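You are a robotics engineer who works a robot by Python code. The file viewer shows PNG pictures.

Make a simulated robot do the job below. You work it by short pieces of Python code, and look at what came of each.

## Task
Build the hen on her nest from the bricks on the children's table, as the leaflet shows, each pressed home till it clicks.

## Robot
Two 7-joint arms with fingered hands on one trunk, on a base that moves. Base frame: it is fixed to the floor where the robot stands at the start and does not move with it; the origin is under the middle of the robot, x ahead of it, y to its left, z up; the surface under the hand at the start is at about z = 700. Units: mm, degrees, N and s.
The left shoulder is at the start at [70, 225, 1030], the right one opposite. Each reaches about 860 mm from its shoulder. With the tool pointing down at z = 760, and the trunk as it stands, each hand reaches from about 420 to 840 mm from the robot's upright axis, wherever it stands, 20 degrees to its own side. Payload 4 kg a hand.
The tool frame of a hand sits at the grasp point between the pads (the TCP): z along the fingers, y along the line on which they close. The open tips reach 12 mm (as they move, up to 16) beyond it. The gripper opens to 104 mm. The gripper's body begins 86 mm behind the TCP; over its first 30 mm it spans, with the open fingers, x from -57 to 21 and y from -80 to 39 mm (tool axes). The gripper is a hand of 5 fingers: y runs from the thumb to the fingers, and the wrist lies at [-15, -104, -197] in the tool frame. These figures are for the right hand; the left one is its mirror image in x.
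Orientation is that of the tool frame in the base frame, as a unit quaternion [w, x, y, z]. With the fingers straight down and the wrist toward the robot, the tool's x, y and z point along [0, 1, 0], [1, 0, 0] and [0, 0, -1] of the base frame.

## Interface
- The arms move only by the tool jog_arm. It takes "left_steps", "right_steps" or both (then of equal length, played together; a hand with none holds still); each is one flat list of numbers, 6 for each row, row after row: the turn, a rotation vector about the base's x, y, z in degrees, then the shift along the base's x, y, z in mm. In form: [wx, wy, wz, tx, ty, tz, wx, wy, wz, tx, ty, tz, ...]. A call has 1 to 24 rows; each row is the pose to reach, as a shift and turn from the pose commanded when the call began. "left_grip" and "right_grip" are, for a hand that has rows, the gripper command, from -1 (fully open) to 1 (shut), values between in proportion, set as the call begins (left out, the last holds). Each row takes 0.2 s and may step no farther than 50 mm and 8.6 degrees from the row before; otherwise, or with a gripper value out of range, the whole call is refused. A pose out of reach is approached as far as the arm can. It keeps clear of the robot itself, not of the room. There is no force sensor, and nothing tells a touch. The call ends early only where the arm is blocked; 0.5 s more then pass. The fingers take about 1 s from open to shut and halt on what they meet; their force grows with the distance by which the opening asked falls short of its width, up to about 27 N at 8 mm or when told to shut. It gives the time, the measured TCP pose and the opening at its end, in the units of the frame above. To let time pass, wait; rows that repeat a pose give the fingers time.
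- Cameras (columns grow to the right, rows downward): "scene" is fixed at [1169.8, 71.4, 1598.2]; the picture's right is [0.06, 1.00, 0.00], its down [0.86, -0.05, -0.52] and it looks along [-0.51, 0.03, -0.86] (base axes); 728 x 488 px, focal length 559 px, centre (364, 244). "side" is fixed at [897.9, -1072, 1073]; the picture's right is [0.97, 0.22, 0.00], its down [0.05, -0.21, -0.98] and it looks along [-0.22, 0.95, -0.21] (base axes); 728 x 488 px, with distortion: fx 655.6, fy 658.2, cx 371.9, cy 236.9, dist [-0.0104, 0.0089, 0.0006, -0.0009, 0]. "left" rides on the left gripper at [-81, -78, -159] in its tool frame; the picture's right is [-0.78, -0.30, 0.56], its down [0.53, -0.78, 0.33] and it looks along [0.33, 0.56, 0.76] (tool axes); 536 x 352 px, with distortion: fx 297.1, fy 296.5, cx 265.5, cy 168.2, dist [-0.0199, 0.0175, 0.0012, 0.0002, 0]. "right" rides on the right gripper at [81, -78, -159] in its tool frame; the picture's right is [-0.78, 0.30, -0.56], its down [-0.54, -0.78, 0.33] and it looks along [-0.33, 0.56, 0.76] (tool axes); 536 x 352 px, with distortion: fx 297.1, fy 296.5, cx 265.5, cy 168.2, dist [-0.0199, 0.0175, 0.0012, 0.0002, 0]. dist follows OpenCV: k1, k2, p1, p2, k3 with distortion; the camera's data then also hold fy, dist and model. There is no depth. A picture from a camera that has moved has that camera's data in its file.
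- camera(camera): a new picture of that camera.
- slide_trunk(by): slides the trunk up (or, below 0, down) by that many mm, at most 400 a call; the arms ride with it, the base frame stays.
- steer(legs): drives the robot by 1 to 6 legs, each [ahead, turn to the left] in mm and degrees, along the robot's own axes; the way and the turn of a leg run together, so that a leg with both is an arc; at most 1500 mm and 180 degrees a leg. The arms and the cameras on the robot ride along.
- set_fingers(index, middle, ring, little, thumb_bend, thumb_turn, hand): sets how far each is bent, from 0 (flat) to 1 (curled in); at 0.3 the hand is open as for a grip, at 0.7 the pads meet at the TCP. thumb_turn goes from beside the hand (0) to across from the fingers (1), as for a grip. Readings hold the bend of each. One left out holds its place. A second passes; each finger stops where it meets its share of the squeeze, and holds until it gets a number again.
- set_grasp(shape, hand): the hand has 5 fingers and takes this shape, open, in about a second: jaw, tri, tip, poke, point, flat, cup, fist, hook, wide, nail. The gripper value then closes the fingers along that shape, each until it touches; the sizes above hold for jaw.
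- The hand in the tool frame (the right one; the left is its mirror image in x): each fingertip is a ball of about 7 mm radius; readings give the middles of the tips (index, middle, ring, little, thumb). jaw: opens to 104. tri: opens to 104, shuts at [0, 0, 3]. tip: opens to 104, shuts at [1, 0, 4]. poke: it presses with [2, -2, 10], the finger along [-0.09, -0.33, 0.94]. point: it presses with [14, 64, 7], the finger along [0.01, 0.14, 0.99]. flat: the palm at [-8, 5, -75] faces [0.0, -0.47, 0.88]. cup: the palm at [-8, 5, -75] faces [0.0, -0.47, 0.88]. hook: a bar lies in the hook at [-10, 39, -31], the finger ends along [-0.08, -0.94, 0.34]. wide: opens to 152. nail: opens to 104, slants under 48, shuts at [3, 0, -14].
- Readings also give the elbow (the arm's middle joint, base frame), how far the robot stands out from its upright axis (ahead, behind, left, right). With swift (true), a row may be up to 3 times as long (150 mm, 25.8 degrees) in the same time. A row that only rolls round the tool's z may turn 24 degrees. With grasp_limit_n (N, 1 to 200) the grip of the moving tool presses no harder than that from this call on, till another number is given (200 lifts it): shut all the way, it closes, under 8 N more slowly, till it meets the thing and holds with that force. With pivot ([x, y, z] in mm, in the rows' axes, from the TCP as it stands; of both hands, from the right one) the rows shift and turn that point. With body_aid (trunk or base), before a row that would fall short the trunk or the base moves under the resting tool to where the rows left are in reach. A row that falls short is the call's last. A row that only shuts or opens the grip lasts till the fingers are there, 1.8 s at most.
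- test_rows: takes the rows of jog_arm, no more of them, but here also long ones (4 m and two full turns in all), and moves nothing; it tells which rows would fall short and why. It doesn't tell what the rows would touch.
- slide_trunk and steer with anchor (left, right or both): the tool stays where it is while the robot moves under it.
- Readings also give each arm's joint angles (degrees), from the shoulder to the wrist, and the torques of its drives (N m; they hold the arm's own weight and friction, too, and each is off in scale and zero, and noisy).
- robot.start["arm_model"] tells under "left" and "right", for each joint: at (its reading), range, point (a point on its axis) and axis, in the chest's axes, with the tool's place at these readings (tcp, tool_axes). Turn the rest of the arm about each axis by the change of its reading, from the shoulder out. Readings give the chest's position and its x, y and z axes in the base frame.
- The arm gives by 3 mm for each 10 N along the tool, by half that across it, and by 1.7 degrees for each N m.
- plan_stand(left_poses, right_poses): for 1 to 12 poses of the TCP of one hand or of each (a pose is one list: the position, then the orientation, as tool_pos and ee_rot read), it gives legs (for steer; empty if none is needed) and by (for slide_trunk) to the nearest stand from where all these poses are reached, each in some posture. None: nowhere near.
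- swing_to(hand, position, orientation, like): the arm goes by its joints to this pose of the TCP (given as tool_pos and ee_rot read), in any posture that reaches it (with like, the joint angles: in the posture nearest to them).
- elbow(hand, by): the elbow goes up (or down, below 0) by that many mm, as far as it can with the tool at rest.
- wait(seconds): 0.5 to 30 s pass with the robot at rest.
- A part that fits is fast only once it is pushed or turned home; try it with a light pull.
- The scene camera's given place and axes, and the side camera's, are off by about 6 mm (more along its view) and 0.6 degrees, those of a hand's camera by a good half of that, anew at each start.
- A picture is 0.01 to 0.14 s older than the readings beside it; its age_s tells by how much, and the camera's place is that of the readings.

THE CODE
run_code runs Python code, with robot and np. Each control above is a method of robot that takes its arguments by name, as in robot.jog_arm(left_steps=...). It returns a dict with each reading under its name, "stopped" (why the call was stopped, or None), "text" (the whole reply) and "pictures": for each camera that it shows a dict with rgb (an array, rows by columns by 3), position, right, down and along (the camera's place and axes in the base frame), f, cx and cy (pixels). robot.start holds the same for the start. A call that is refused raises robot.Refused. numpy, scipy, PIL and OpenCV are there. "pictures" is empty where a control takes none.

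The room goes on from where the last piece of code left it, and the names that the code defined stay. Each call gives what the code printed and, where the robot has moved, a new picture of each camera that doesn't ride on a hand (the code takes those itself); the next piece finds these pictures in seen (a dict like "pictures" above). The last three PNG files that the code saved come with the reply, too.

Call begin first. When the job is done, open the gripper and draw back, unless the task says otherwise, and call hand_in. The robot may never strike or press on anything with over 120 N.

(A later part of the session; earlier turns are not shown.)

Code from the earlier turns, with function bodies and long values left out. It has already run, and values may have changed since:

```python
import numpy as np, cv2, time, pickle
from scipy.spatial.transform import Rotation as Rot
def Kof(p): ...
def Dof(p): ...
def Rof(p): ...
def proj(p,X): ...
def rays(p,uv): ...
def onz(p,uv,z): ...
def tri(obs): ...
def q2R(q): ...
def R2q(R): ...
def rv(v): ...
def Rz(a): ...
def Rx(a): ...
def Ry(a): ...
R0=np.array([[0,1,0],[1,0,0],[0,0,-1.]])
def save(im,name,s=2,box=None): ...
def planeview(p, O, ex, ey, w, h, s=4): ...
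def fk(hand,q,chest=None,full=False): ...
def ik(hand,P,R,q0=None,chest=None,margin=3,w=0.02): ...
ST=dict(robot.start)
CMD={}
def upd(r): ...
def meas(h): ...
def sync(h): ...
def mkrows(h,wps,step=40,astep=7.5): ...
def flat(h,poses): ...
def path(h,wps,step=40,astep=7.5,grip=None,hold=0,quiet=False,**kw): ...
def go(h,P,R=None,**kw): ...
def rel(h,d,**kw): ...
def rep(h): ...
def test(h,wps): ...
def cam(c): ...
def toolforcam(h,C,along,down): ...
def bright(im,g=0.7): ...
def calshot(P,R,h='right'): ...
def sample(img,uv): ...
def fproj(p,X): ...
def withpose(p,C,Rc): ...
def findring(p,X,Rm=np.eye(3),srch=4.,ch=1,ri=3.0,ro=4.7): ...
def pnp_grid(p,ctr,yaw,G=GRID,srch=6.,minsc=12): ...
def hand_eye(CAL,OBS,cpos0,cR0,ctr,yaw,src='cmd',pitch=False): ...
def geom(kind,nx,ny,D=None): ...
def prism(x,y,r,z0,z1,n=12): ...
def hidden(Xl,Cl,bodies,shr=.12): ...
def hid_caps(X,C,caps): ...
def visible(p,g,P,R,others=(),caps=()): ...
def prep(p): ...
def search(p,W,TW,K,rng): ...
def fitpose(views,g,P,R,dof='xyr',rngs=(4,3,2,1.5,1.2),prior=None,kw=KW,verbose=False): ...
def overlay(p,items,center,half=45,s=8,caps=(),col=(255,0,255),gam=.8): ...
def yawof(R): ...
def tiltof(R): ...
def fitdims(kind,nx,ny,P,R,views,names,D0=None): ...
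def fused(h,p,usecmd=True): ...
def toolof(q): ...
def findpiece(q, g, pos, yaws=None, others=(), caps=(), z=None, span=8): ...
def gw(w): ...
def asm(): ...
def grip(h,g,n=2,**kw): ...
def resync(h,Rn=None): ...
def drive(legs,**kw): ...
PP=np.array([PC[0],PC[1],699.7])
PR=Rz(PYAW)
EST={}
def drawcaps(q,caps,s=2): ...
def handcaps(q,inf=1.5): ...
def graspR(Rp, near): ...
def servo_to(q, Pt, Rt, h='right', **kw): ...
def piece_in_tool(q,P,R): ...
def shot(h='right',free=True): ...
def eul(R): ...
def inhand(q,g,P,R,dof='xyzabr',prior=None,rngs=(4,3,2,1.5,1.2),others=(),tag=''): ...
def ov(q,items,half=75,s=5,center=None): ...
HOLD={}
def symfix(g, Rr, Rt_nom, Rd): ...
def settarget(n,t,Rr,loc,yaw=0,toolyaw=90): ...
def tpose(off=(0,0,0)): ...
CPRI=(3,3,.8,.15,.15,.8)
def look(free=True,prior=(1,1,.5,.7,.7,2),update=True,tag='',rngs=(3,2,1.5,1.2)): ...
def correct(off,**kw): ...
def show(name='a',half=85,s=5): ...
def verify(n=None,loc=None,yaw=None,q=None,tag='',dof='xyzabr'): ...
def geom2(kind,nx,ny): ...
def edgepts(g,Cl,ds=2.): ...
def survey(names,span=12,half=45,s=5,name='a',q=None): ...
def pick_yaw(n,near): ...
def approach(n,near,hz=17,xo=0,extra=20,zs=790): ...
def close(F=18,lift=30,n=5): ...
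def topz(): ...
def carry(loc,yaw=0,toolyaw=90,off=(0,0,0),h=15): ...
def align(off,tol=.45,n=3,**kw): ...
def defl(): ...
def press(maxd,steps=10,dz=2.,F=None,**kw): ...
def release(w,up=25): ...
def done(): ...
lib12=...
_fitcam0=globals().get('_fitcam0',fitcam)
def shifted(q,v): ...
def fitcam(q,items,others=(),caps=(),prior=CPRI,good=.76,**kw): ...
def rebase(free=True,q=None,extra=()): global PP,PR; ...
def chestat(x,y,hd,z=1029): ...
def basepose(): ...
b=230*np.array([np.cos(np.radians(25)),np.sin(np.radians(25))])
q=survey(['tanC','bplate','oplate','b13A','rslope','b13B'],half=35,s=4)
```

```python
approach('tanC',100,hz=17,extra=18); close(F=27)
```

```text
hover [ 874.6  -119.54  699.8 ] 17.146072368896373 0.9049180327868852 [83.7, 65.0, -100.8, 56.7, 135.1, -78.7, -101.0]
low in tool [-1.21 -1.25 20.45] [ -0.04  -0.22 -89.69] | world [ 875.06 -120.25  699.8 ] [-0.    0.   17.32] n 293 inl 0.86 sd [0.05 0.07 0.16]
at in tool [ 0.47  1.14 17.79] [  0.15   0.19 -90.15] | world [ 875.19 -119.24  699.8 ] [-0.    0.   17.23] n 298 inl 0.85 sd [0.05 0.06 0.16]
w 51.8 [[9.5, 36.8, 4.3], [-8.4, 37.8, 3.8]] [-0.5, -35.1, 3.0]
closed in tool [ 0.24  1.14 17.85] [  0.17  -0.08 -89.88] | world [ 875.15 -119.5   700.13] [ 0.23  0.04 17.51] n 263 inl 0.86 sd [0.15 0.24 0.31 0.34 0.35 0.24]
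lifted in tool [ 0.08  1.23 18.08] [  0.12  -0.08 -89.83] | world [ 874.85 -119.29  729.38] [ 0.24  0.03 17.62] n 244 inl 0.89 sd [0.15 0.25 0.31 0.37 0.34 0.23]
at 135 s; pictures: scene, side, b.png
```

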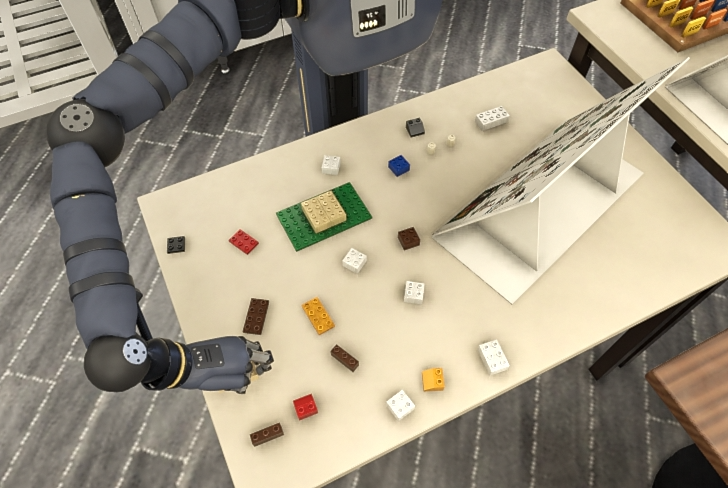

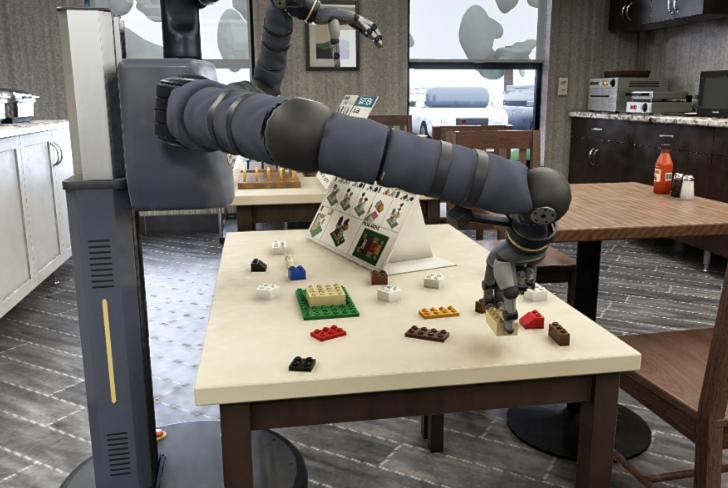

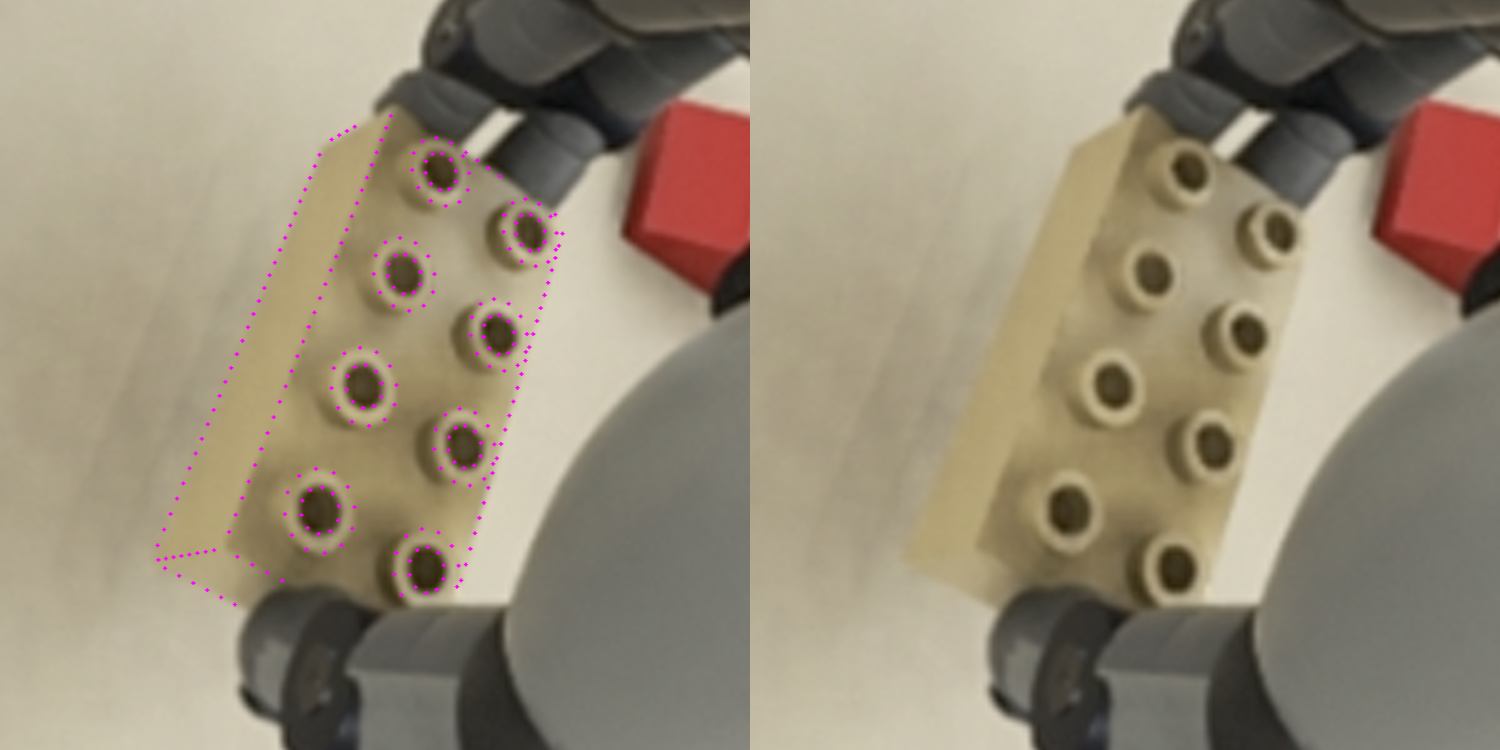

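```python
def back(d=225,z=840):
    r=path('right',[([CMD['right'][0][0],CMD['right'][0][1],max(z,CMD['right'][0][2])],None),([800,-40,z],Rz(40)@R0)],quiet=True); assert not r['stopped']
    drive([[-d,0]])
def fwd(d=225,z=840):
    r=path('right',[([CMD['right'][0][0],CMD['right'][0][1],max(z,CMD['right'][0][2])],None),([600,-140,z],Rz(40)@R0)],quiet=True); assert not r['stopped']
    drive([[d,0]])
back()
carry([-48,0,6.4],off=(-3,0,0),h=12)
align([-1,0,7],n=1); align([-0.1,0,6]); show()
```

```text
stopped None [0.4, 1.1, 24.9] [-0.8, 0.3, 1040.4] 24.73272386071109 [554.0, 270.0, 596.0, 619.0]
high ERR [-3.7   0.54 31.01] ang [-0.22  0.09 -0.48] | t [ 0.01  1.25 18.26] inl 0.89/269 | cam [ 0.13  0.29 -0.26  0.  ] 0.87 612 | defl [ 0.17  0.67 -0.61] w 51.7
[83.5, 48.6, -102.8, 119.4, 39.1, -69.2, 84.0]
hover ERR [-2.49  1.01 12.3 ] ang [ 0.14 -0.43  0.06] | t [-0.11  1.23 18.21] inl 0.84/277 | cam [0.2  0.38 0.04 0.06] 0.91 540 | defl [ 0.86  0.61 -0.22] w 51.7
al ERR [-2.08 -0.25  6.89] ang [-0.16 -0.    0.02] | t [-0.2   1.19 18.19] inl 0.82/273 | cam [-0.51  0.45 -0.6   0.04] 0.9 528 | defl [-0.04  1.16 -0.44] w 51.6
al ERR [-0.26 -0.12  6.14] ang [-0.19 -0.17  0.82] | t [-0.54  1.17 18.06] inl 0.84/278 | cam [ 0.35  1.08 -0.17 -0.04] 0.93 533 | defl [-0.08  1.41 -0.33] w 51.5
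al ERR [-0.34 -0.47  6.  ] ang [ 0.12 -0.41 -0.19] | t [-0.51  1.15 18.04] inl 0.84/277 | cam [-0.24  1.17 -0.1  -0.12] 0.89 549 | defl [-0.51  1.37 -0.27] w 51.5
al ERR [-0.65  0.45  5.64] ang [ 0.29  0.2  -0.73] | t [-0.1   1.11 18.03] inl 0.85/274 | cam [-0.49  0.71  0.56 -0.18] 0.91 540 | defl [-0.29  1.32 -0.21] w 51.9
at 146 s; pictures: scene, side, a.png
```

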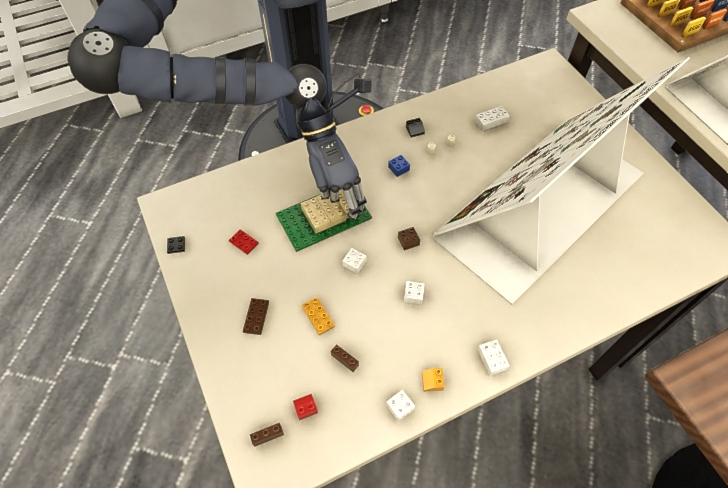

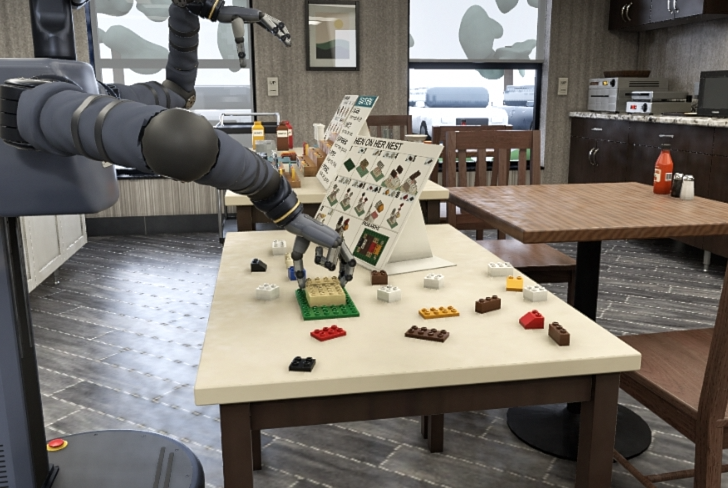

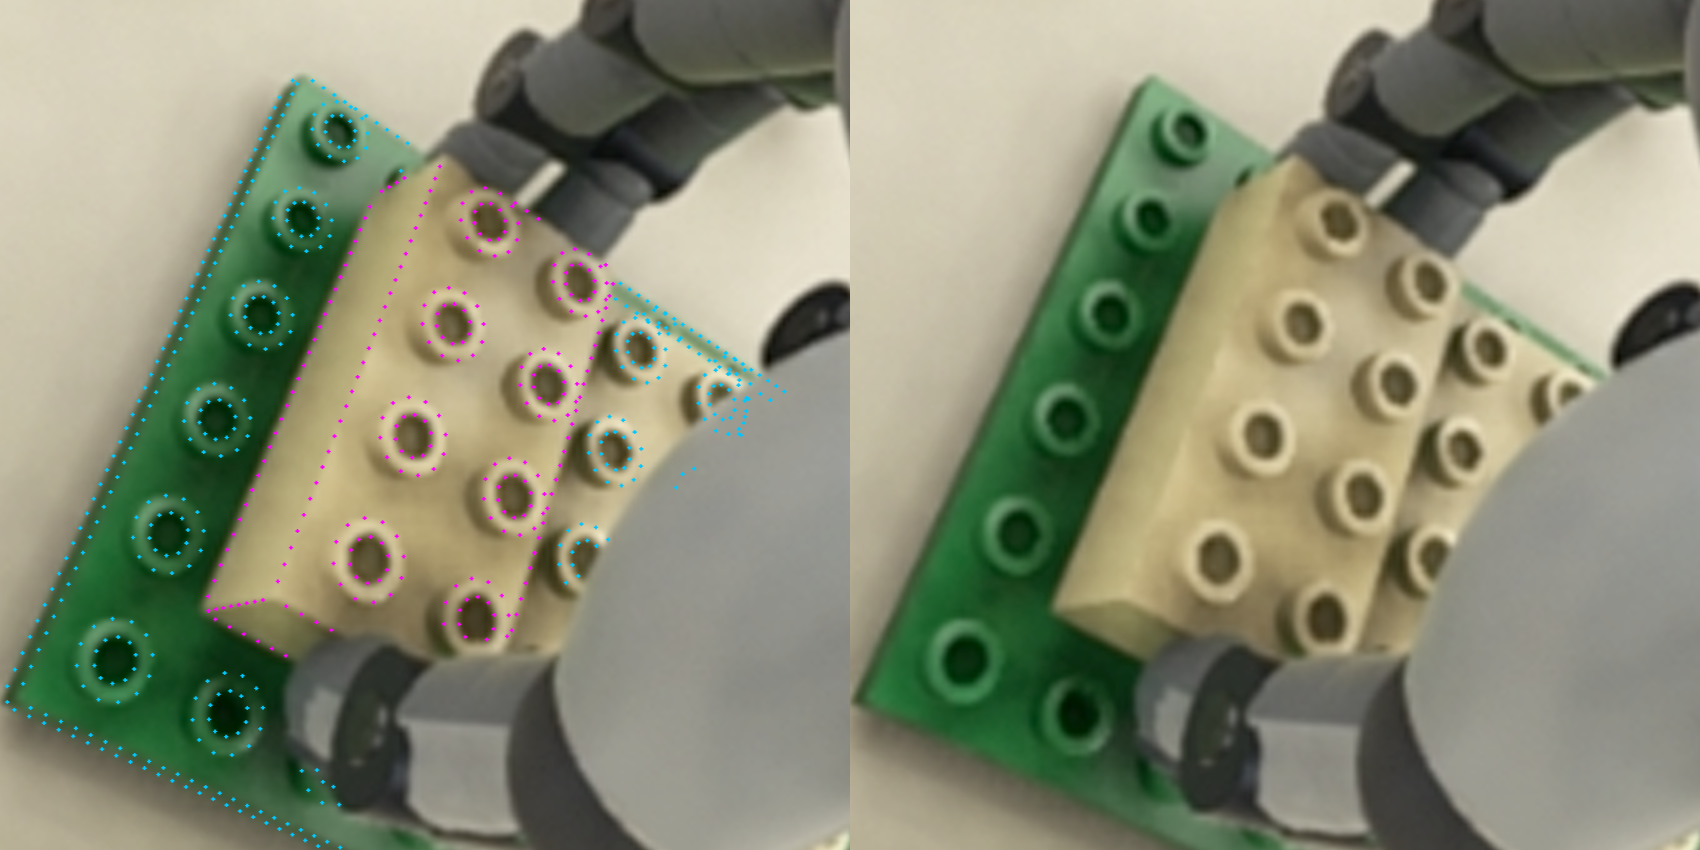

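```python
lib13=r'''
def correct(off,gain=1.,**kw):
    Pt,Rt=tpose(off)
    if gain<1:
        Rc=toolof(HOLD['q'])[1]; Rt=Rot.from_rotvec(gain*Rot.from_matrix(Rt@Rc.T).as_rotvec()).as_matrix()@Rc
        o=np.array(off,float); o[:2]=HOLD['e'][:2]+gain*(o[:2]-HOLD['e'][:2]); Pt=PP+PR@(HOLD['loc']+o)-Rt@HOLD['t']
    return servo_to(HOLD['q'],Pt,Rt,quiet=True,**kw)
def align(off,tol=.45,n=4,atol=.7,**kw):
    for k in range(n):
        big=np.abs(HOLD['e'][:2]-np.array(off[:2])).max()>1.5
        correct(off,gain=.9 if big else .65,step=6); look(tag='al',**kw)
        if np.abs(HOLD['e'][:2]-np.array(off[:2])).max()<tol and abs(HOLD['er'][2])<atol: break
'''
open('lib13.py','w').write(lib13); exec(lib13)
align([-0.1,0,5.5])
press(12,steps=11)
if HOLD['e'][2]<1.3: release(80)
else: show()
```

```text
al ERR [-0.51 -0.27  5.3 ] ang [-0.09  0.45 -0.83] | t [ 0.25  1.02 18.1 ] inl 0.84/274 | cam [-1.01  0.88 -0.65 -0.07] 0.9 546 | defl [-0.65  0.95 -0.46] w 51.9
al ERR [-0.06  0.06  6.32] ang [ 0.04 -0.1  -0.1 ] | t [ 0.24  1.01 18.03] inl 0.82/268 | cam [-0.72  0.49 -0.51  0.04] 0.89 553 | defl [-0.56  0.76  0.  ] w 51.9
pr ERR [-0.12 -0.26  4.16] ang [ 0.01 -0.16  0.04] | t [ 0.26  1.02 17.97] inl 0.88/272 | cam [-0.54  0.43 -0.01  0.18] 0.91 531 | defl [-0.87  0.66 -0.21] w 51.9
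pr ERR [-0.   -0.23  3.84] ang [0.09 0.03 0.  ] | t [ 0.29  1.1  17.91] inl 0.85/270 | cam [-0.59  0.43 -0.02  0.24] 0.9 522 | defl [-0.87  0.47  1.41] w 51.9
pr ERR [-0.06 -0.17  3.63] ang [ 0.17 -0.12  0.13] | t [-0.02  1.   17.74] inl 0.89/280 | cam [-0.84 -0.01 -0.1   0.19] 0.91 521 | defl [-0.9   0.86  3.03] w 51.9
pr ERR [-0.01 -0.12  3.48] ang [ 0.27 -0.34  0.13] | t [-0.16  0.93 17.54] inl 0.88/281 | cam [-0.68  0.17 -0.11  0.25] 0.91 531 | defl [-0.84  0.98  4.68] w 51.9
pr ERR [ 0.02 -0.08  3.23] ang [ 0.45 -0.34  0.14] | t [-0.25  0.84 17.31] inl 0.87/282 | cam [-0.18  0.22 -0.01  0.25] 0.91 530 | defl [-0.78  1.05  6.2 ] w 51.9
pr ERR [ 0.01 -0.09  3.1 ] ang [ 0.54 -0.44  0.15] | t [-0.3   0.7  17.17] inl 0.89/275 | cam [-0.46  0.03 -0.17  0.27] 0.91 528 | defl [-0.73  1.14  7.93] w 51.9
pr ERR [-0.39 -0.24  2.27] ang [ 0.65 -1.74  0.15] | t [-0.55  0.15 16.76] inl 0.94/281 | cam [-0.63  0.8  -0.82  0.23] 0.87 537 | defl [-0.63  1.92  8.7 ] w 51.1
pr ERR [0.14 0.01 0.47] ang [ 0.81 -0.42  0.26] | t [-0.29  0.32 16.93] inl 0.82/282 | cam [0.78 0.01 0.6  0.26] 0.86 544 | defl [-0.26  1.22  9.05] w 51.2
pr ERR [-0.17  0.13  0.26] ang [0.89 0.44 0.46] | t [-0.08  0.29 16.92] inl 0.91/276 | cam [0.78 0.05 0.59 0.24] 0.86 539 | defl [-0.16  1.36 10.85] w 51.2
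pr ERR [-0.22  0.27 -0.13] ang [0.73 0.76 0.61] | t [-0.17  0.31 16.87] inl 0.90/278 | cam [0.05 0.12 0.25 0.27] 0.87 535 | defl [-0.09  1.52 12.4 ] w 51.2
 tanC 6dof [-0.24  0.35 -0.31] [0.53 0.93 0.48] inl 0.90 | z only 0.03 inl 0.90 | cam [-0.    0.62 -0.22 -0.  ] 0.84
at 156 s; pictures: scene, side, a.png
```

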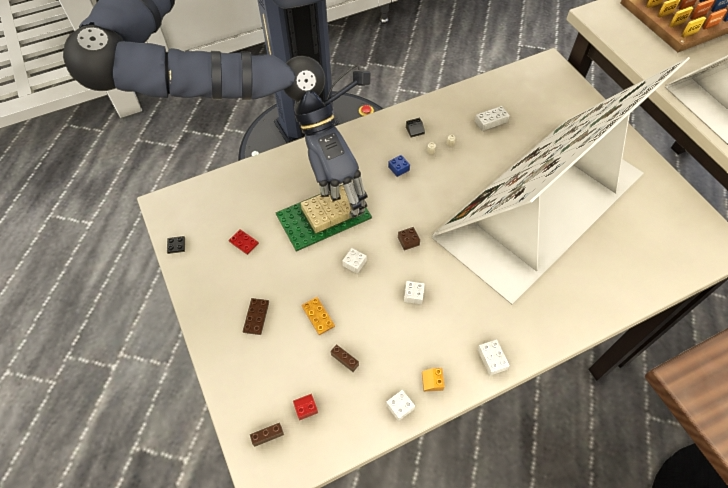

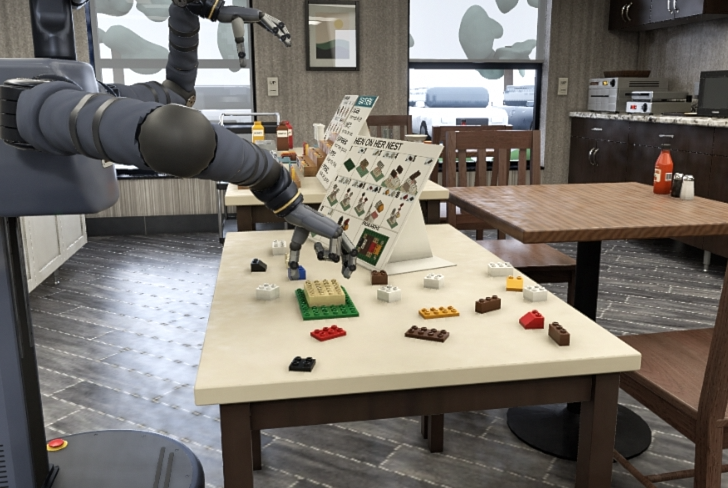

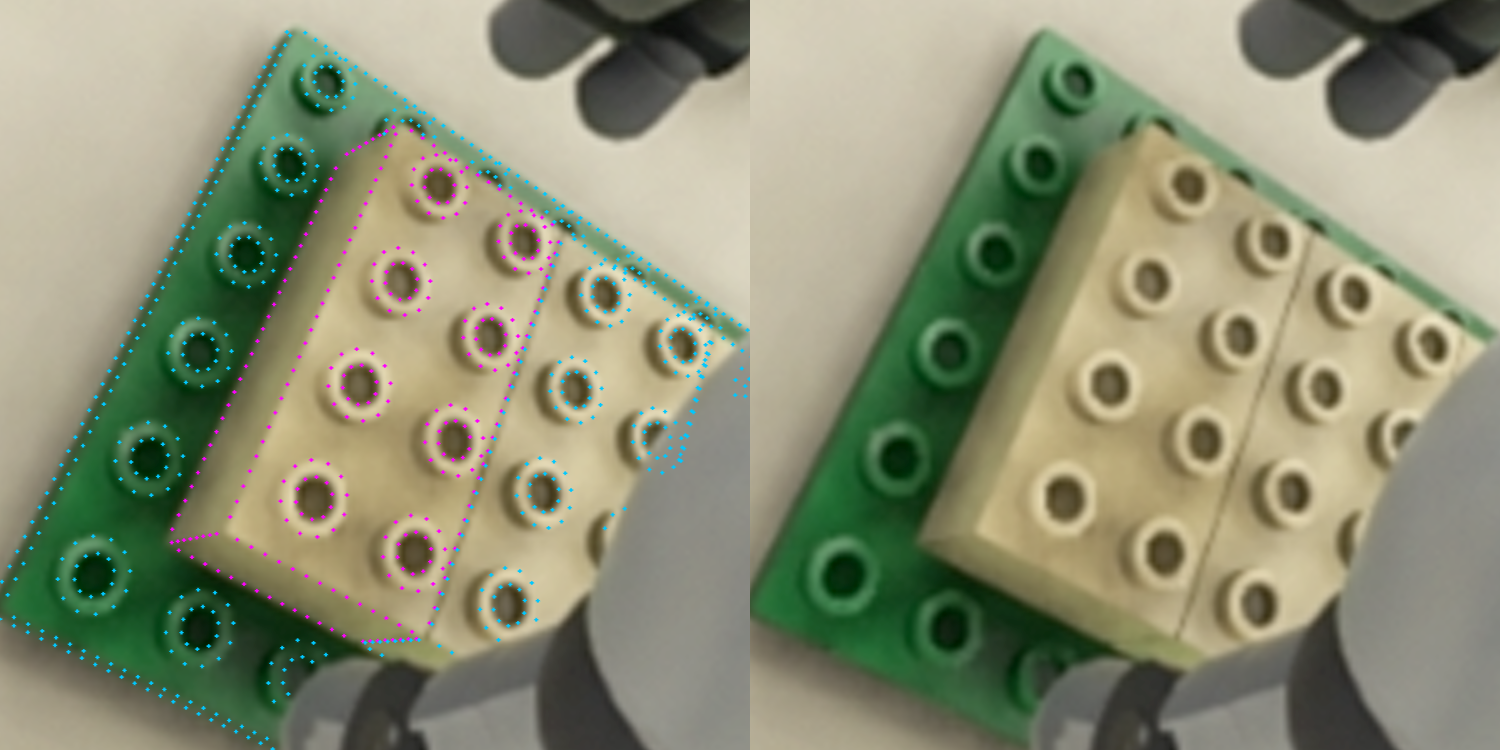

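```python
done(); rebase()
Rt=Rz(25)@R0
print(test('right',[(CMD['right'][0]+[0,0,50],Rt),([350,340,800],Rt),([330,385,790],Rz(20)@R0),([330,385,717],Rz(20)@R0)]))
print(ik('right',np.array([330,385,717.]),Rz(20)@R0))
```

```text
plate [557.26  20.78 699.2 ] -65.13 0.85 [ 0.01  0.64 -0.19  0.04  0.01 -0.06]
every row is in reach
right fingertips at the last pose, as now bent (base frame): [[371.0, 409.0, 713.0], [378.0, 393.0, 713.0], [332.0, 358.0, 772.0], [335.0, 347.0, 779.0], [285.0, 368.0, 715.0]]
(array([ 74.9 , -18.38, -98.83,  75.43,  40.76, -90.4 , 102.74]), 0.01684939226929936)
at 156 s; pictures: scene, side
```

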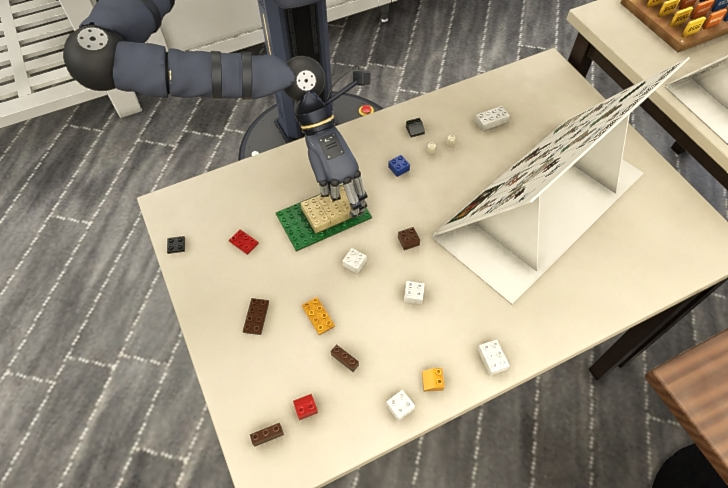

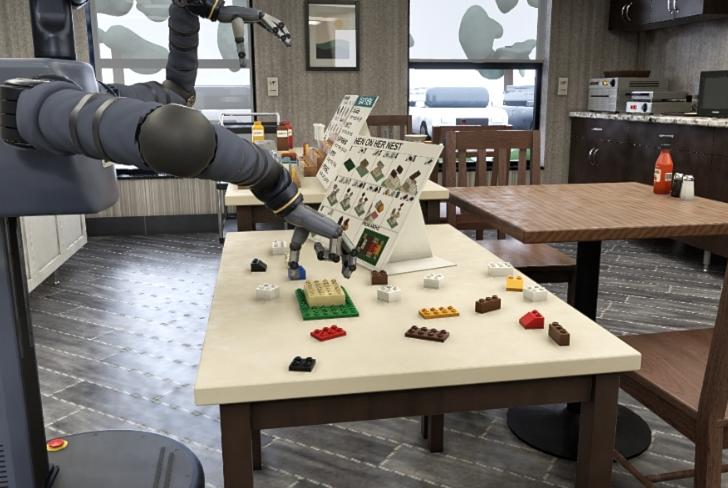

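```python
path('right',[(CMD['right'][0]+[0,0,50],Rt),([355,330,795],Rt)],grip=gw(55))
q=survey(['w24'],half=60,s=6)
P,R=EST['w24']; print(pick_yaw('w24',25))
approach('w24',25,hz=17,extra=20); close(F=27)
```

```text
right t=158.9 pos [355.9 331.8 794.7] err [ 0.9  1.8 -0.3] rot err [-0.1   0.06  0.32] w 54.6 q [83.8, -6.0, -94.0, 94.2, 47.2, -93.8, 99.7]
w24 [331.5  382.47 699.8 ] 111.0 inl 0.94 288
20.97874798042335
hover [330.58 384.53 699.8 ] 110.98029396678959 0.9075342465753424 [73.6, -16.6, -93.3, 78.7, 37.9, -94.4, 98.5]
low in tool [-0.1  -0.71 20.85] [ 0.17  0.12 89.83] | world [330.83 384.23 699.8 ] [ -0.     0.   110.91] n 277 inl 0.90 sd [0.06 0.06 0.16]
at in tool [-0.01  0.25 16.91] [-0.19  0.2  90.4 ] | world [331.51 384.34 699.8 ] [ -0.     0.   111.06] n 261 inl 0.92 sd [0.06 0.06 0.17]
w 22.7 [[9.4, 19.9, 4.1], [-10.2, 19.5, 3.7]] [-0.3, -20.6, 2.8]
closed in tool [-1.02 -0.29 16.79] [-0.44  0.35 92.68] | world [331.55 383.22 699.65] [ -0.22  -0.01 113.34] n 225 inl 0.88 sd [0.25 0.14 0.31 0.37 0.39 0.22]
lifted in tool [-1.02 -0.24 16.73] [-0.52  0.21 92.71] | world [329.83 383.3  730.48] [ -0.29  -0.12 113.42] n 211 inl 0.86 sd [0.28 0.16 0.33 0.46 0.49 0.26]
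at 166 s; pictures: scene, side, a.png, b.png
```

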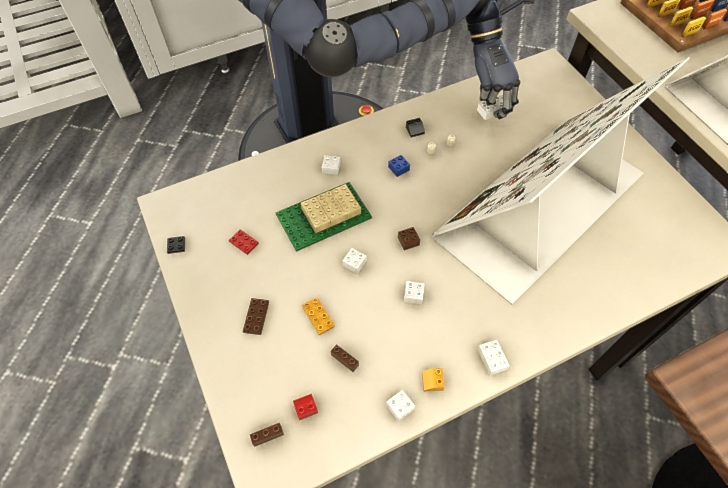

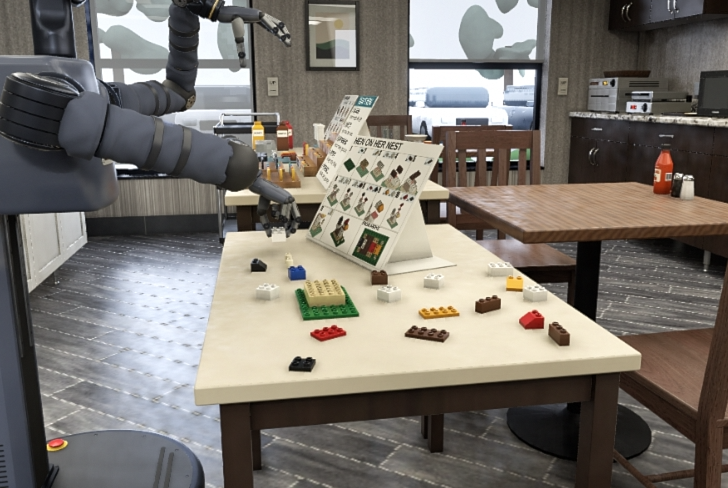

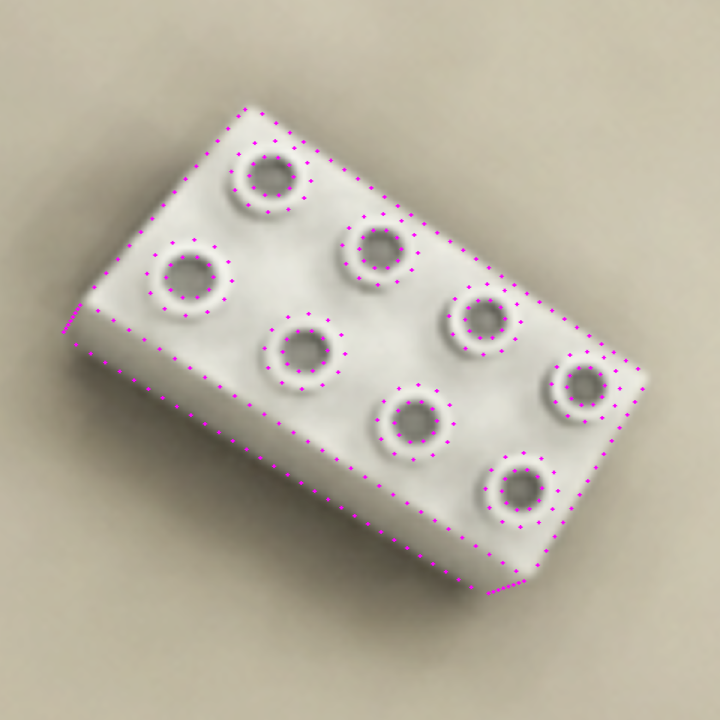

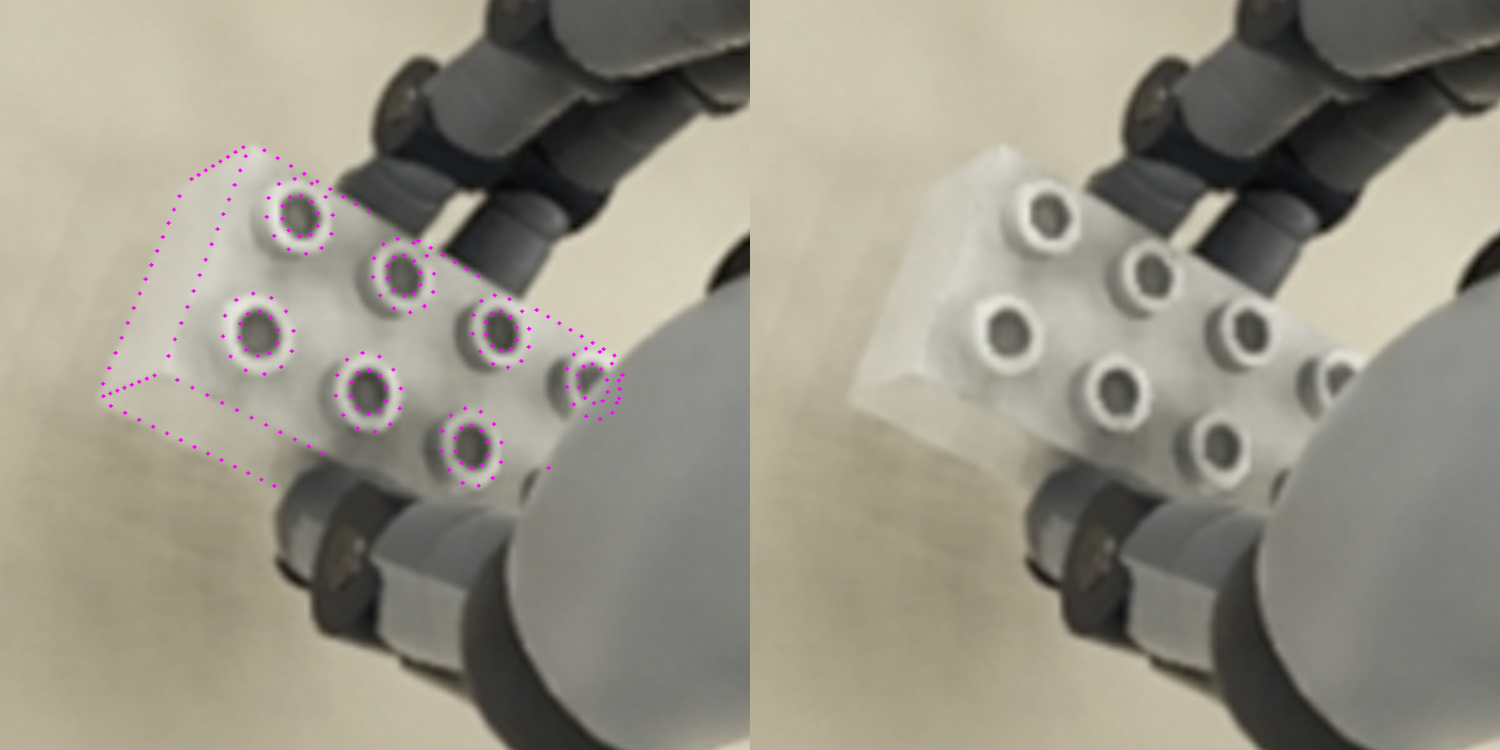

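```python
src=open('lib7.py').read().replace("add([[0,-32+.2*th[1],-64],[-2*sx,-22,-88]],[16])","add([[0,-32+.2*th[1],-64],[-2*sx,-22,-88]],[16]); add([[0,-24+.2*th[1],-64],[0,-15+.1*th[1],-84]],[16])")
open('lib7.py','w').write(src); exec(src)
carry([0,0,25.6],h=10)
align([0,0,6]); show()
```

```text
[71.6, 57.8, -87.3, 121.0, 39.2, -70.6, 74.5]
hover ERR [-0.26 -0.46  9.92] ang [ 0.35 -0.07 -1.18] | t [-0.5  -0.33 16.69] inl 0.88/217 | cam [-0.3  -0.27 -0.36  0.03] 0.78 1136 | defl [-0.31 -0.37 -0.21] w 22.7
al ERR [ 0.   -0.53  5.64] ang [-0.1  -0.22 -0.44] | t [-1.03 -0.34 16.58] inl 0.88/212 | cam [ 0.35  0.33 -0.39 -0.05] 0.81 1121 | defl [-0.34  0.03 -0.57] w 22.7
al ERR [ 0.41 -0.39  6.67] ang [-0.37 -0.71  0.02] | t [-1.59 -0.41 16.59] inl 0.87/208 | cam [ 0.72 -0.17 -0.47  0.09] 0.8 1117 | defl [-0.07  0.05 -0.09] w 22.4
at 171 s; pictures: scene, side, a.png
```

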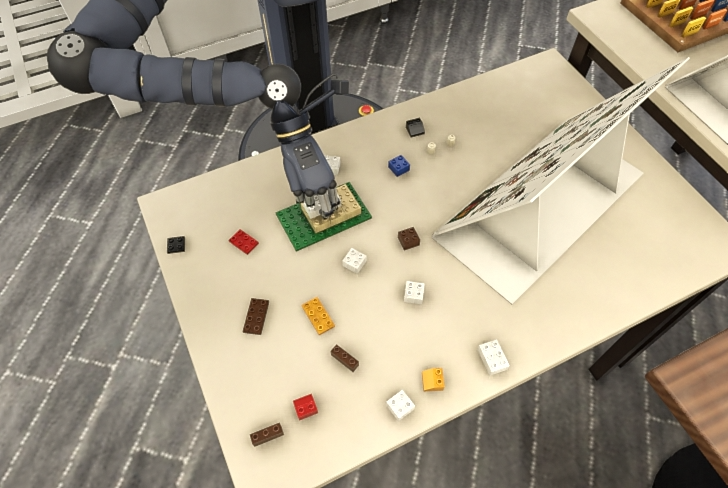

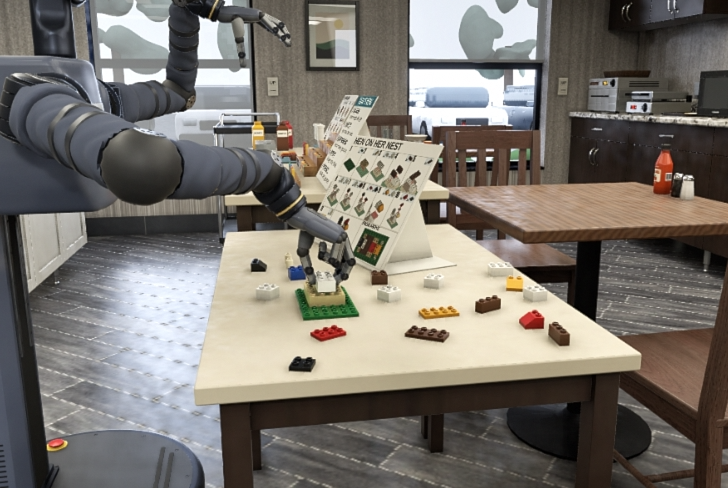

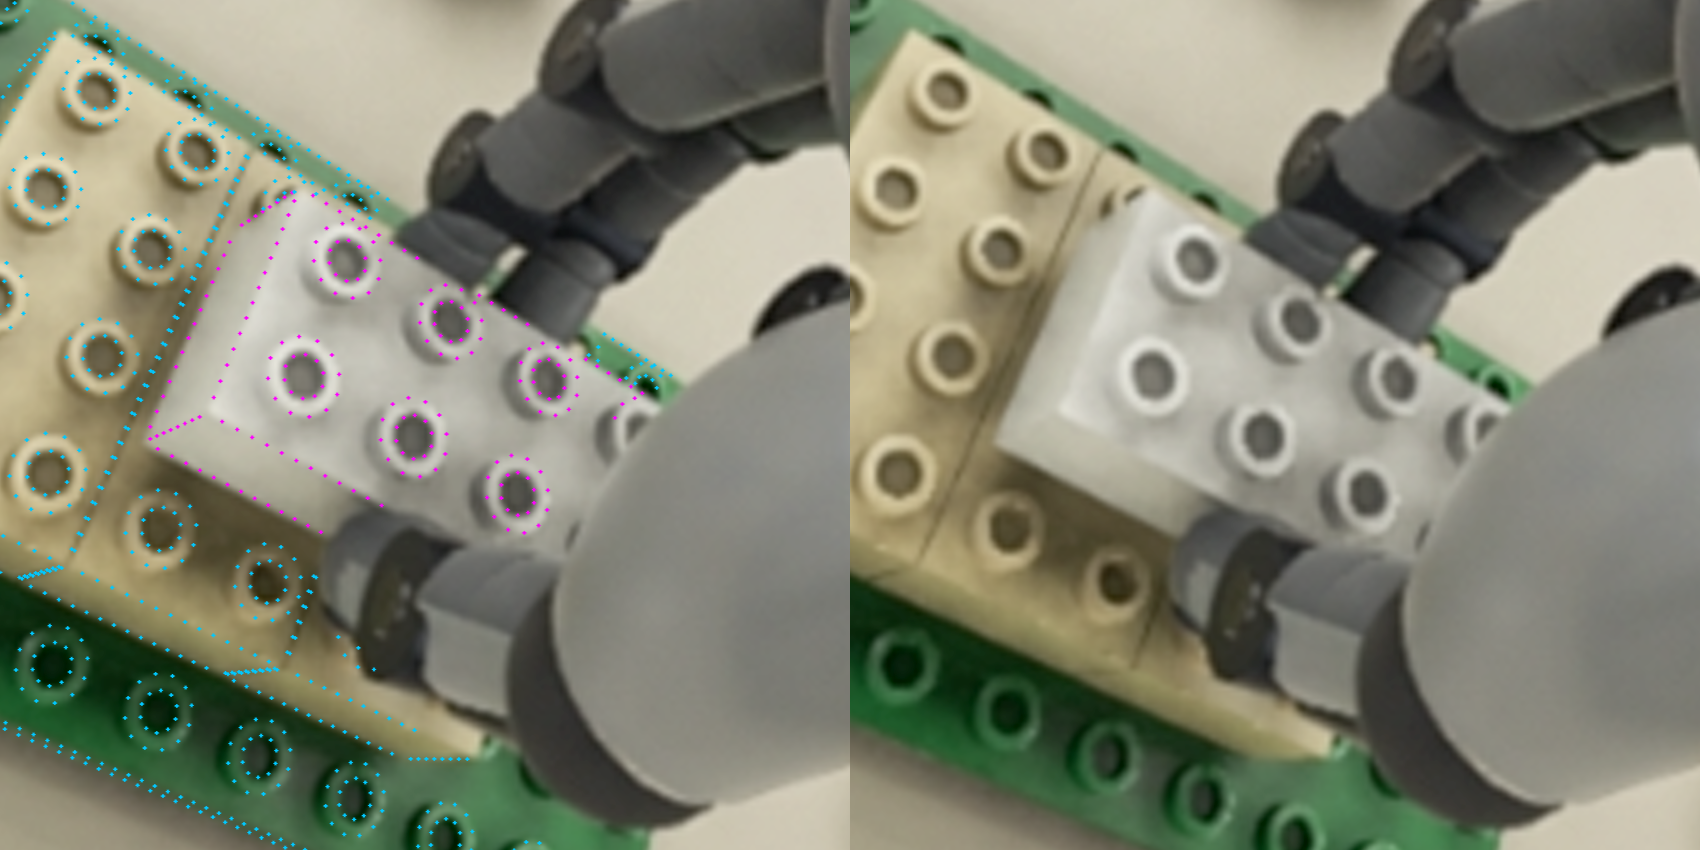

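```python
align([0,0,5.2],tol=.4)
press(12,steps=11)
if HOLD['e'][2]<1.3: release(50)
else: show()
```

```text
al ERR [ 0.29 -0.04  5.31] ang [-0.2  -0.41 -0.1 ] | t [-1.66 -0.43 16.58] inl 0.86/207 | cam [-0.11 -0.02 -0.08  0.11] 0.8 1136 | defl [ 0.01  0.01 -0.02] w 22.4
pr ERR [0.19 0.4  3.6 ] ang [-0.36 -0.65  0.2 ] | t [-1.87 -0.43 16.58] inl 0.84/214 | cam [ 1.36  0.06 -0.42  0.22] 0.79 1116 | defl [0.3  0.47 0.27] w 22.4
pr ERR [0.21 0.45 3.14] ang [-0.42 -0.61  0.18] | t [-1.94 -0.6  16.5 ] inl 0.85/204 | cam [ 1.2  -0.03 -0.47  0.21] 0.83 1126 | defl [0.46 0.6  1.73] w 22.3
pr ERR [0.21 0.4  3.09] ang [-0.24 -0.64  0.15] | t [-1.94 -0.51 16.38] inl 0.87/217 | cam [ 0.65  0.22 -0.47 -0.  ] 0.8 1120 | defl [0.28 0.52 3.56] w 22.3
pr ERR [0.22 0.5  2.85] ang [ 0.05 -0.64  0.2 ] | t [-2.02 -0.46 16.23] inl 0.85/214 | cam [ 1.27  0.68 -0.4   0.1 ] 0.8 1119 | defl [0.28 0.58 5.17] w 22.4
pr ERR [0.17 0.57 2.68] ang [ 0.13 -0.7   0.22] | t [-2.16 -0.58 16.04] inl 0.84/221 | cam [1.19 0.86 0.37 0.17] 0.8 1118 | defl [0.34 0.84 6.83] w 22.4
pr ERR [0.27 0.6  2.45] ang [ 0.23 -0.85  0.23] | t [-2.27 -0.66 15.85] inl 0.83/218 | cam [0.65 0.74 0.33 0.13] 0.81 1122 | defl [0.41 0.87 8.41] w 22.4
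pr ERR [0.19 0.55 2.43] ang [ 0.25 -0.98  0.22] | t [-2.27 -0.79 15.63] inl 0.87/209 | cam [ 0.62  0.28 -0.8   0.13] 0.8 1134 | defl [ 0.45  0.97 10.18] w 22.7
pr ERR [-0.4   0.59  1.32] ang [ 0.61 -2.03  0.64] | t [-1.68 -0.98 15.42] inl 0.79/226 | cam [-0.08  0.34  0.06  0.07] 0.82 1116 | defl [ 0.64  1.07 10.84] w 23.0
pr ERR [-0.06  0.61  1.24] ang [ 0.63 -2.64  0.29] | t [-1.81 -1.11 15.23] inl 0.83/224 | cam [-0.05  0.33  0.    0.06] 0.83 1121 | defl [ 0.88  0.96 12.58] w 23.6
 w24 6dof [-0.07  0.02  1.89] [-0.07 -3.34 -0.05] inl 0.90 | z only 1.81 inl 0.44 | cam [ 0.16  0.3  -0.42  0.14] 0.83
at 179 s; pictures: scene, side, a.png
```

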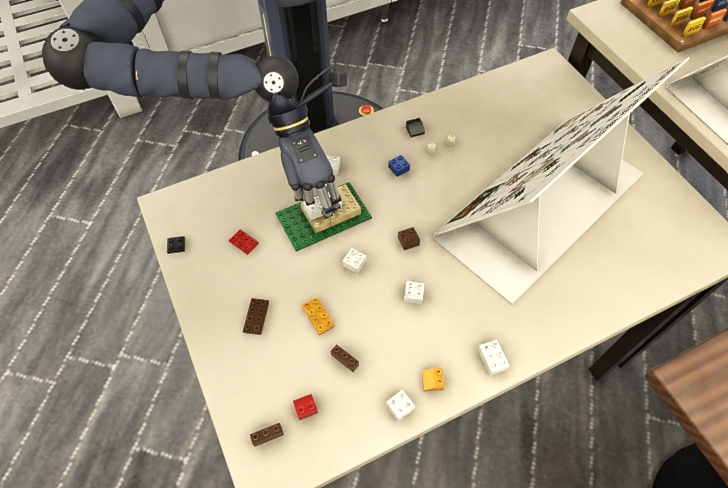

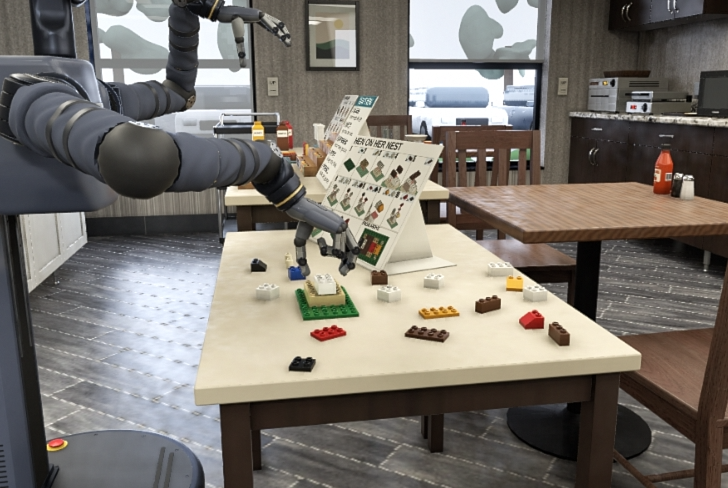

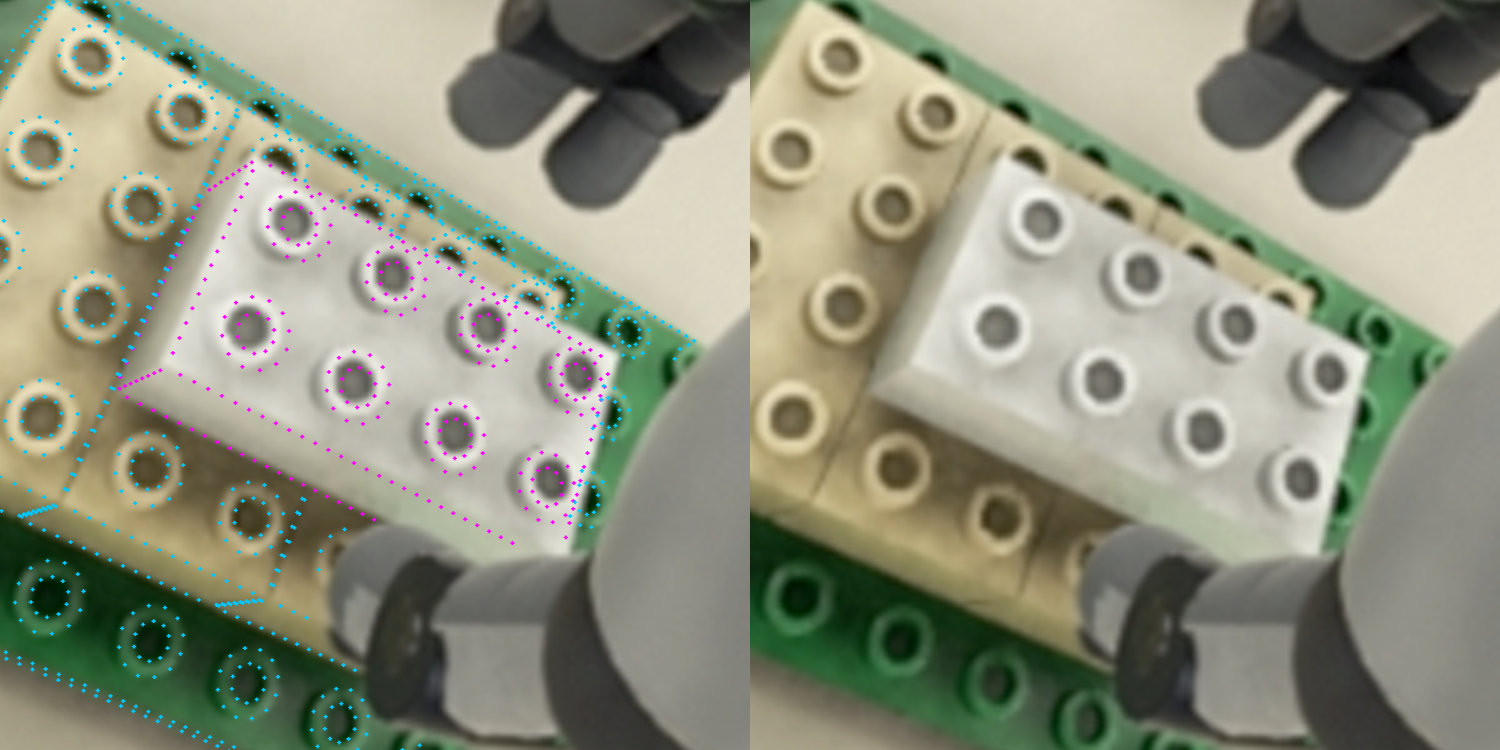

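```python
rel('right',[0,0,25],quiet=True)
r=upd(robot.set_grasp(shape='poke',hand='right')); print(r['right_fingertips'],r['right_bend'])
tip=np.array(r['right_fingertips'][0])
Rt=PR@Rz(90)@R0
Pt=PP+PR@[16,0,44.8+7+12]-Rt@tip
go('right',Pt,Rt,step=15)
q=shot(); save(q,'a',2); save(cam('side'),'b',6,(270,210,390,330))
```

```text
[[1.9, 4.1, 3.9], [-8.6, -3.9, -41.8], [-25.0, -7.7, -49.6], [-37.5, -8.1, -56.3], [12.2, 0.1, -38.4]] [0.68, 0.9, 0.92, 0.92, 1.0, 0.92]
right t=182.5 pos [561.6   1.5 766.1] err [ 0.54 -1.31 -0.8 ] rot err [-0.03  0.16  0.04] w 0.2 q [73.1, 62.0, -86.2, 122.0, 43.2, -68.2, 68.4]
at 183 s; pictures: scene, side, a.png, b.png
```

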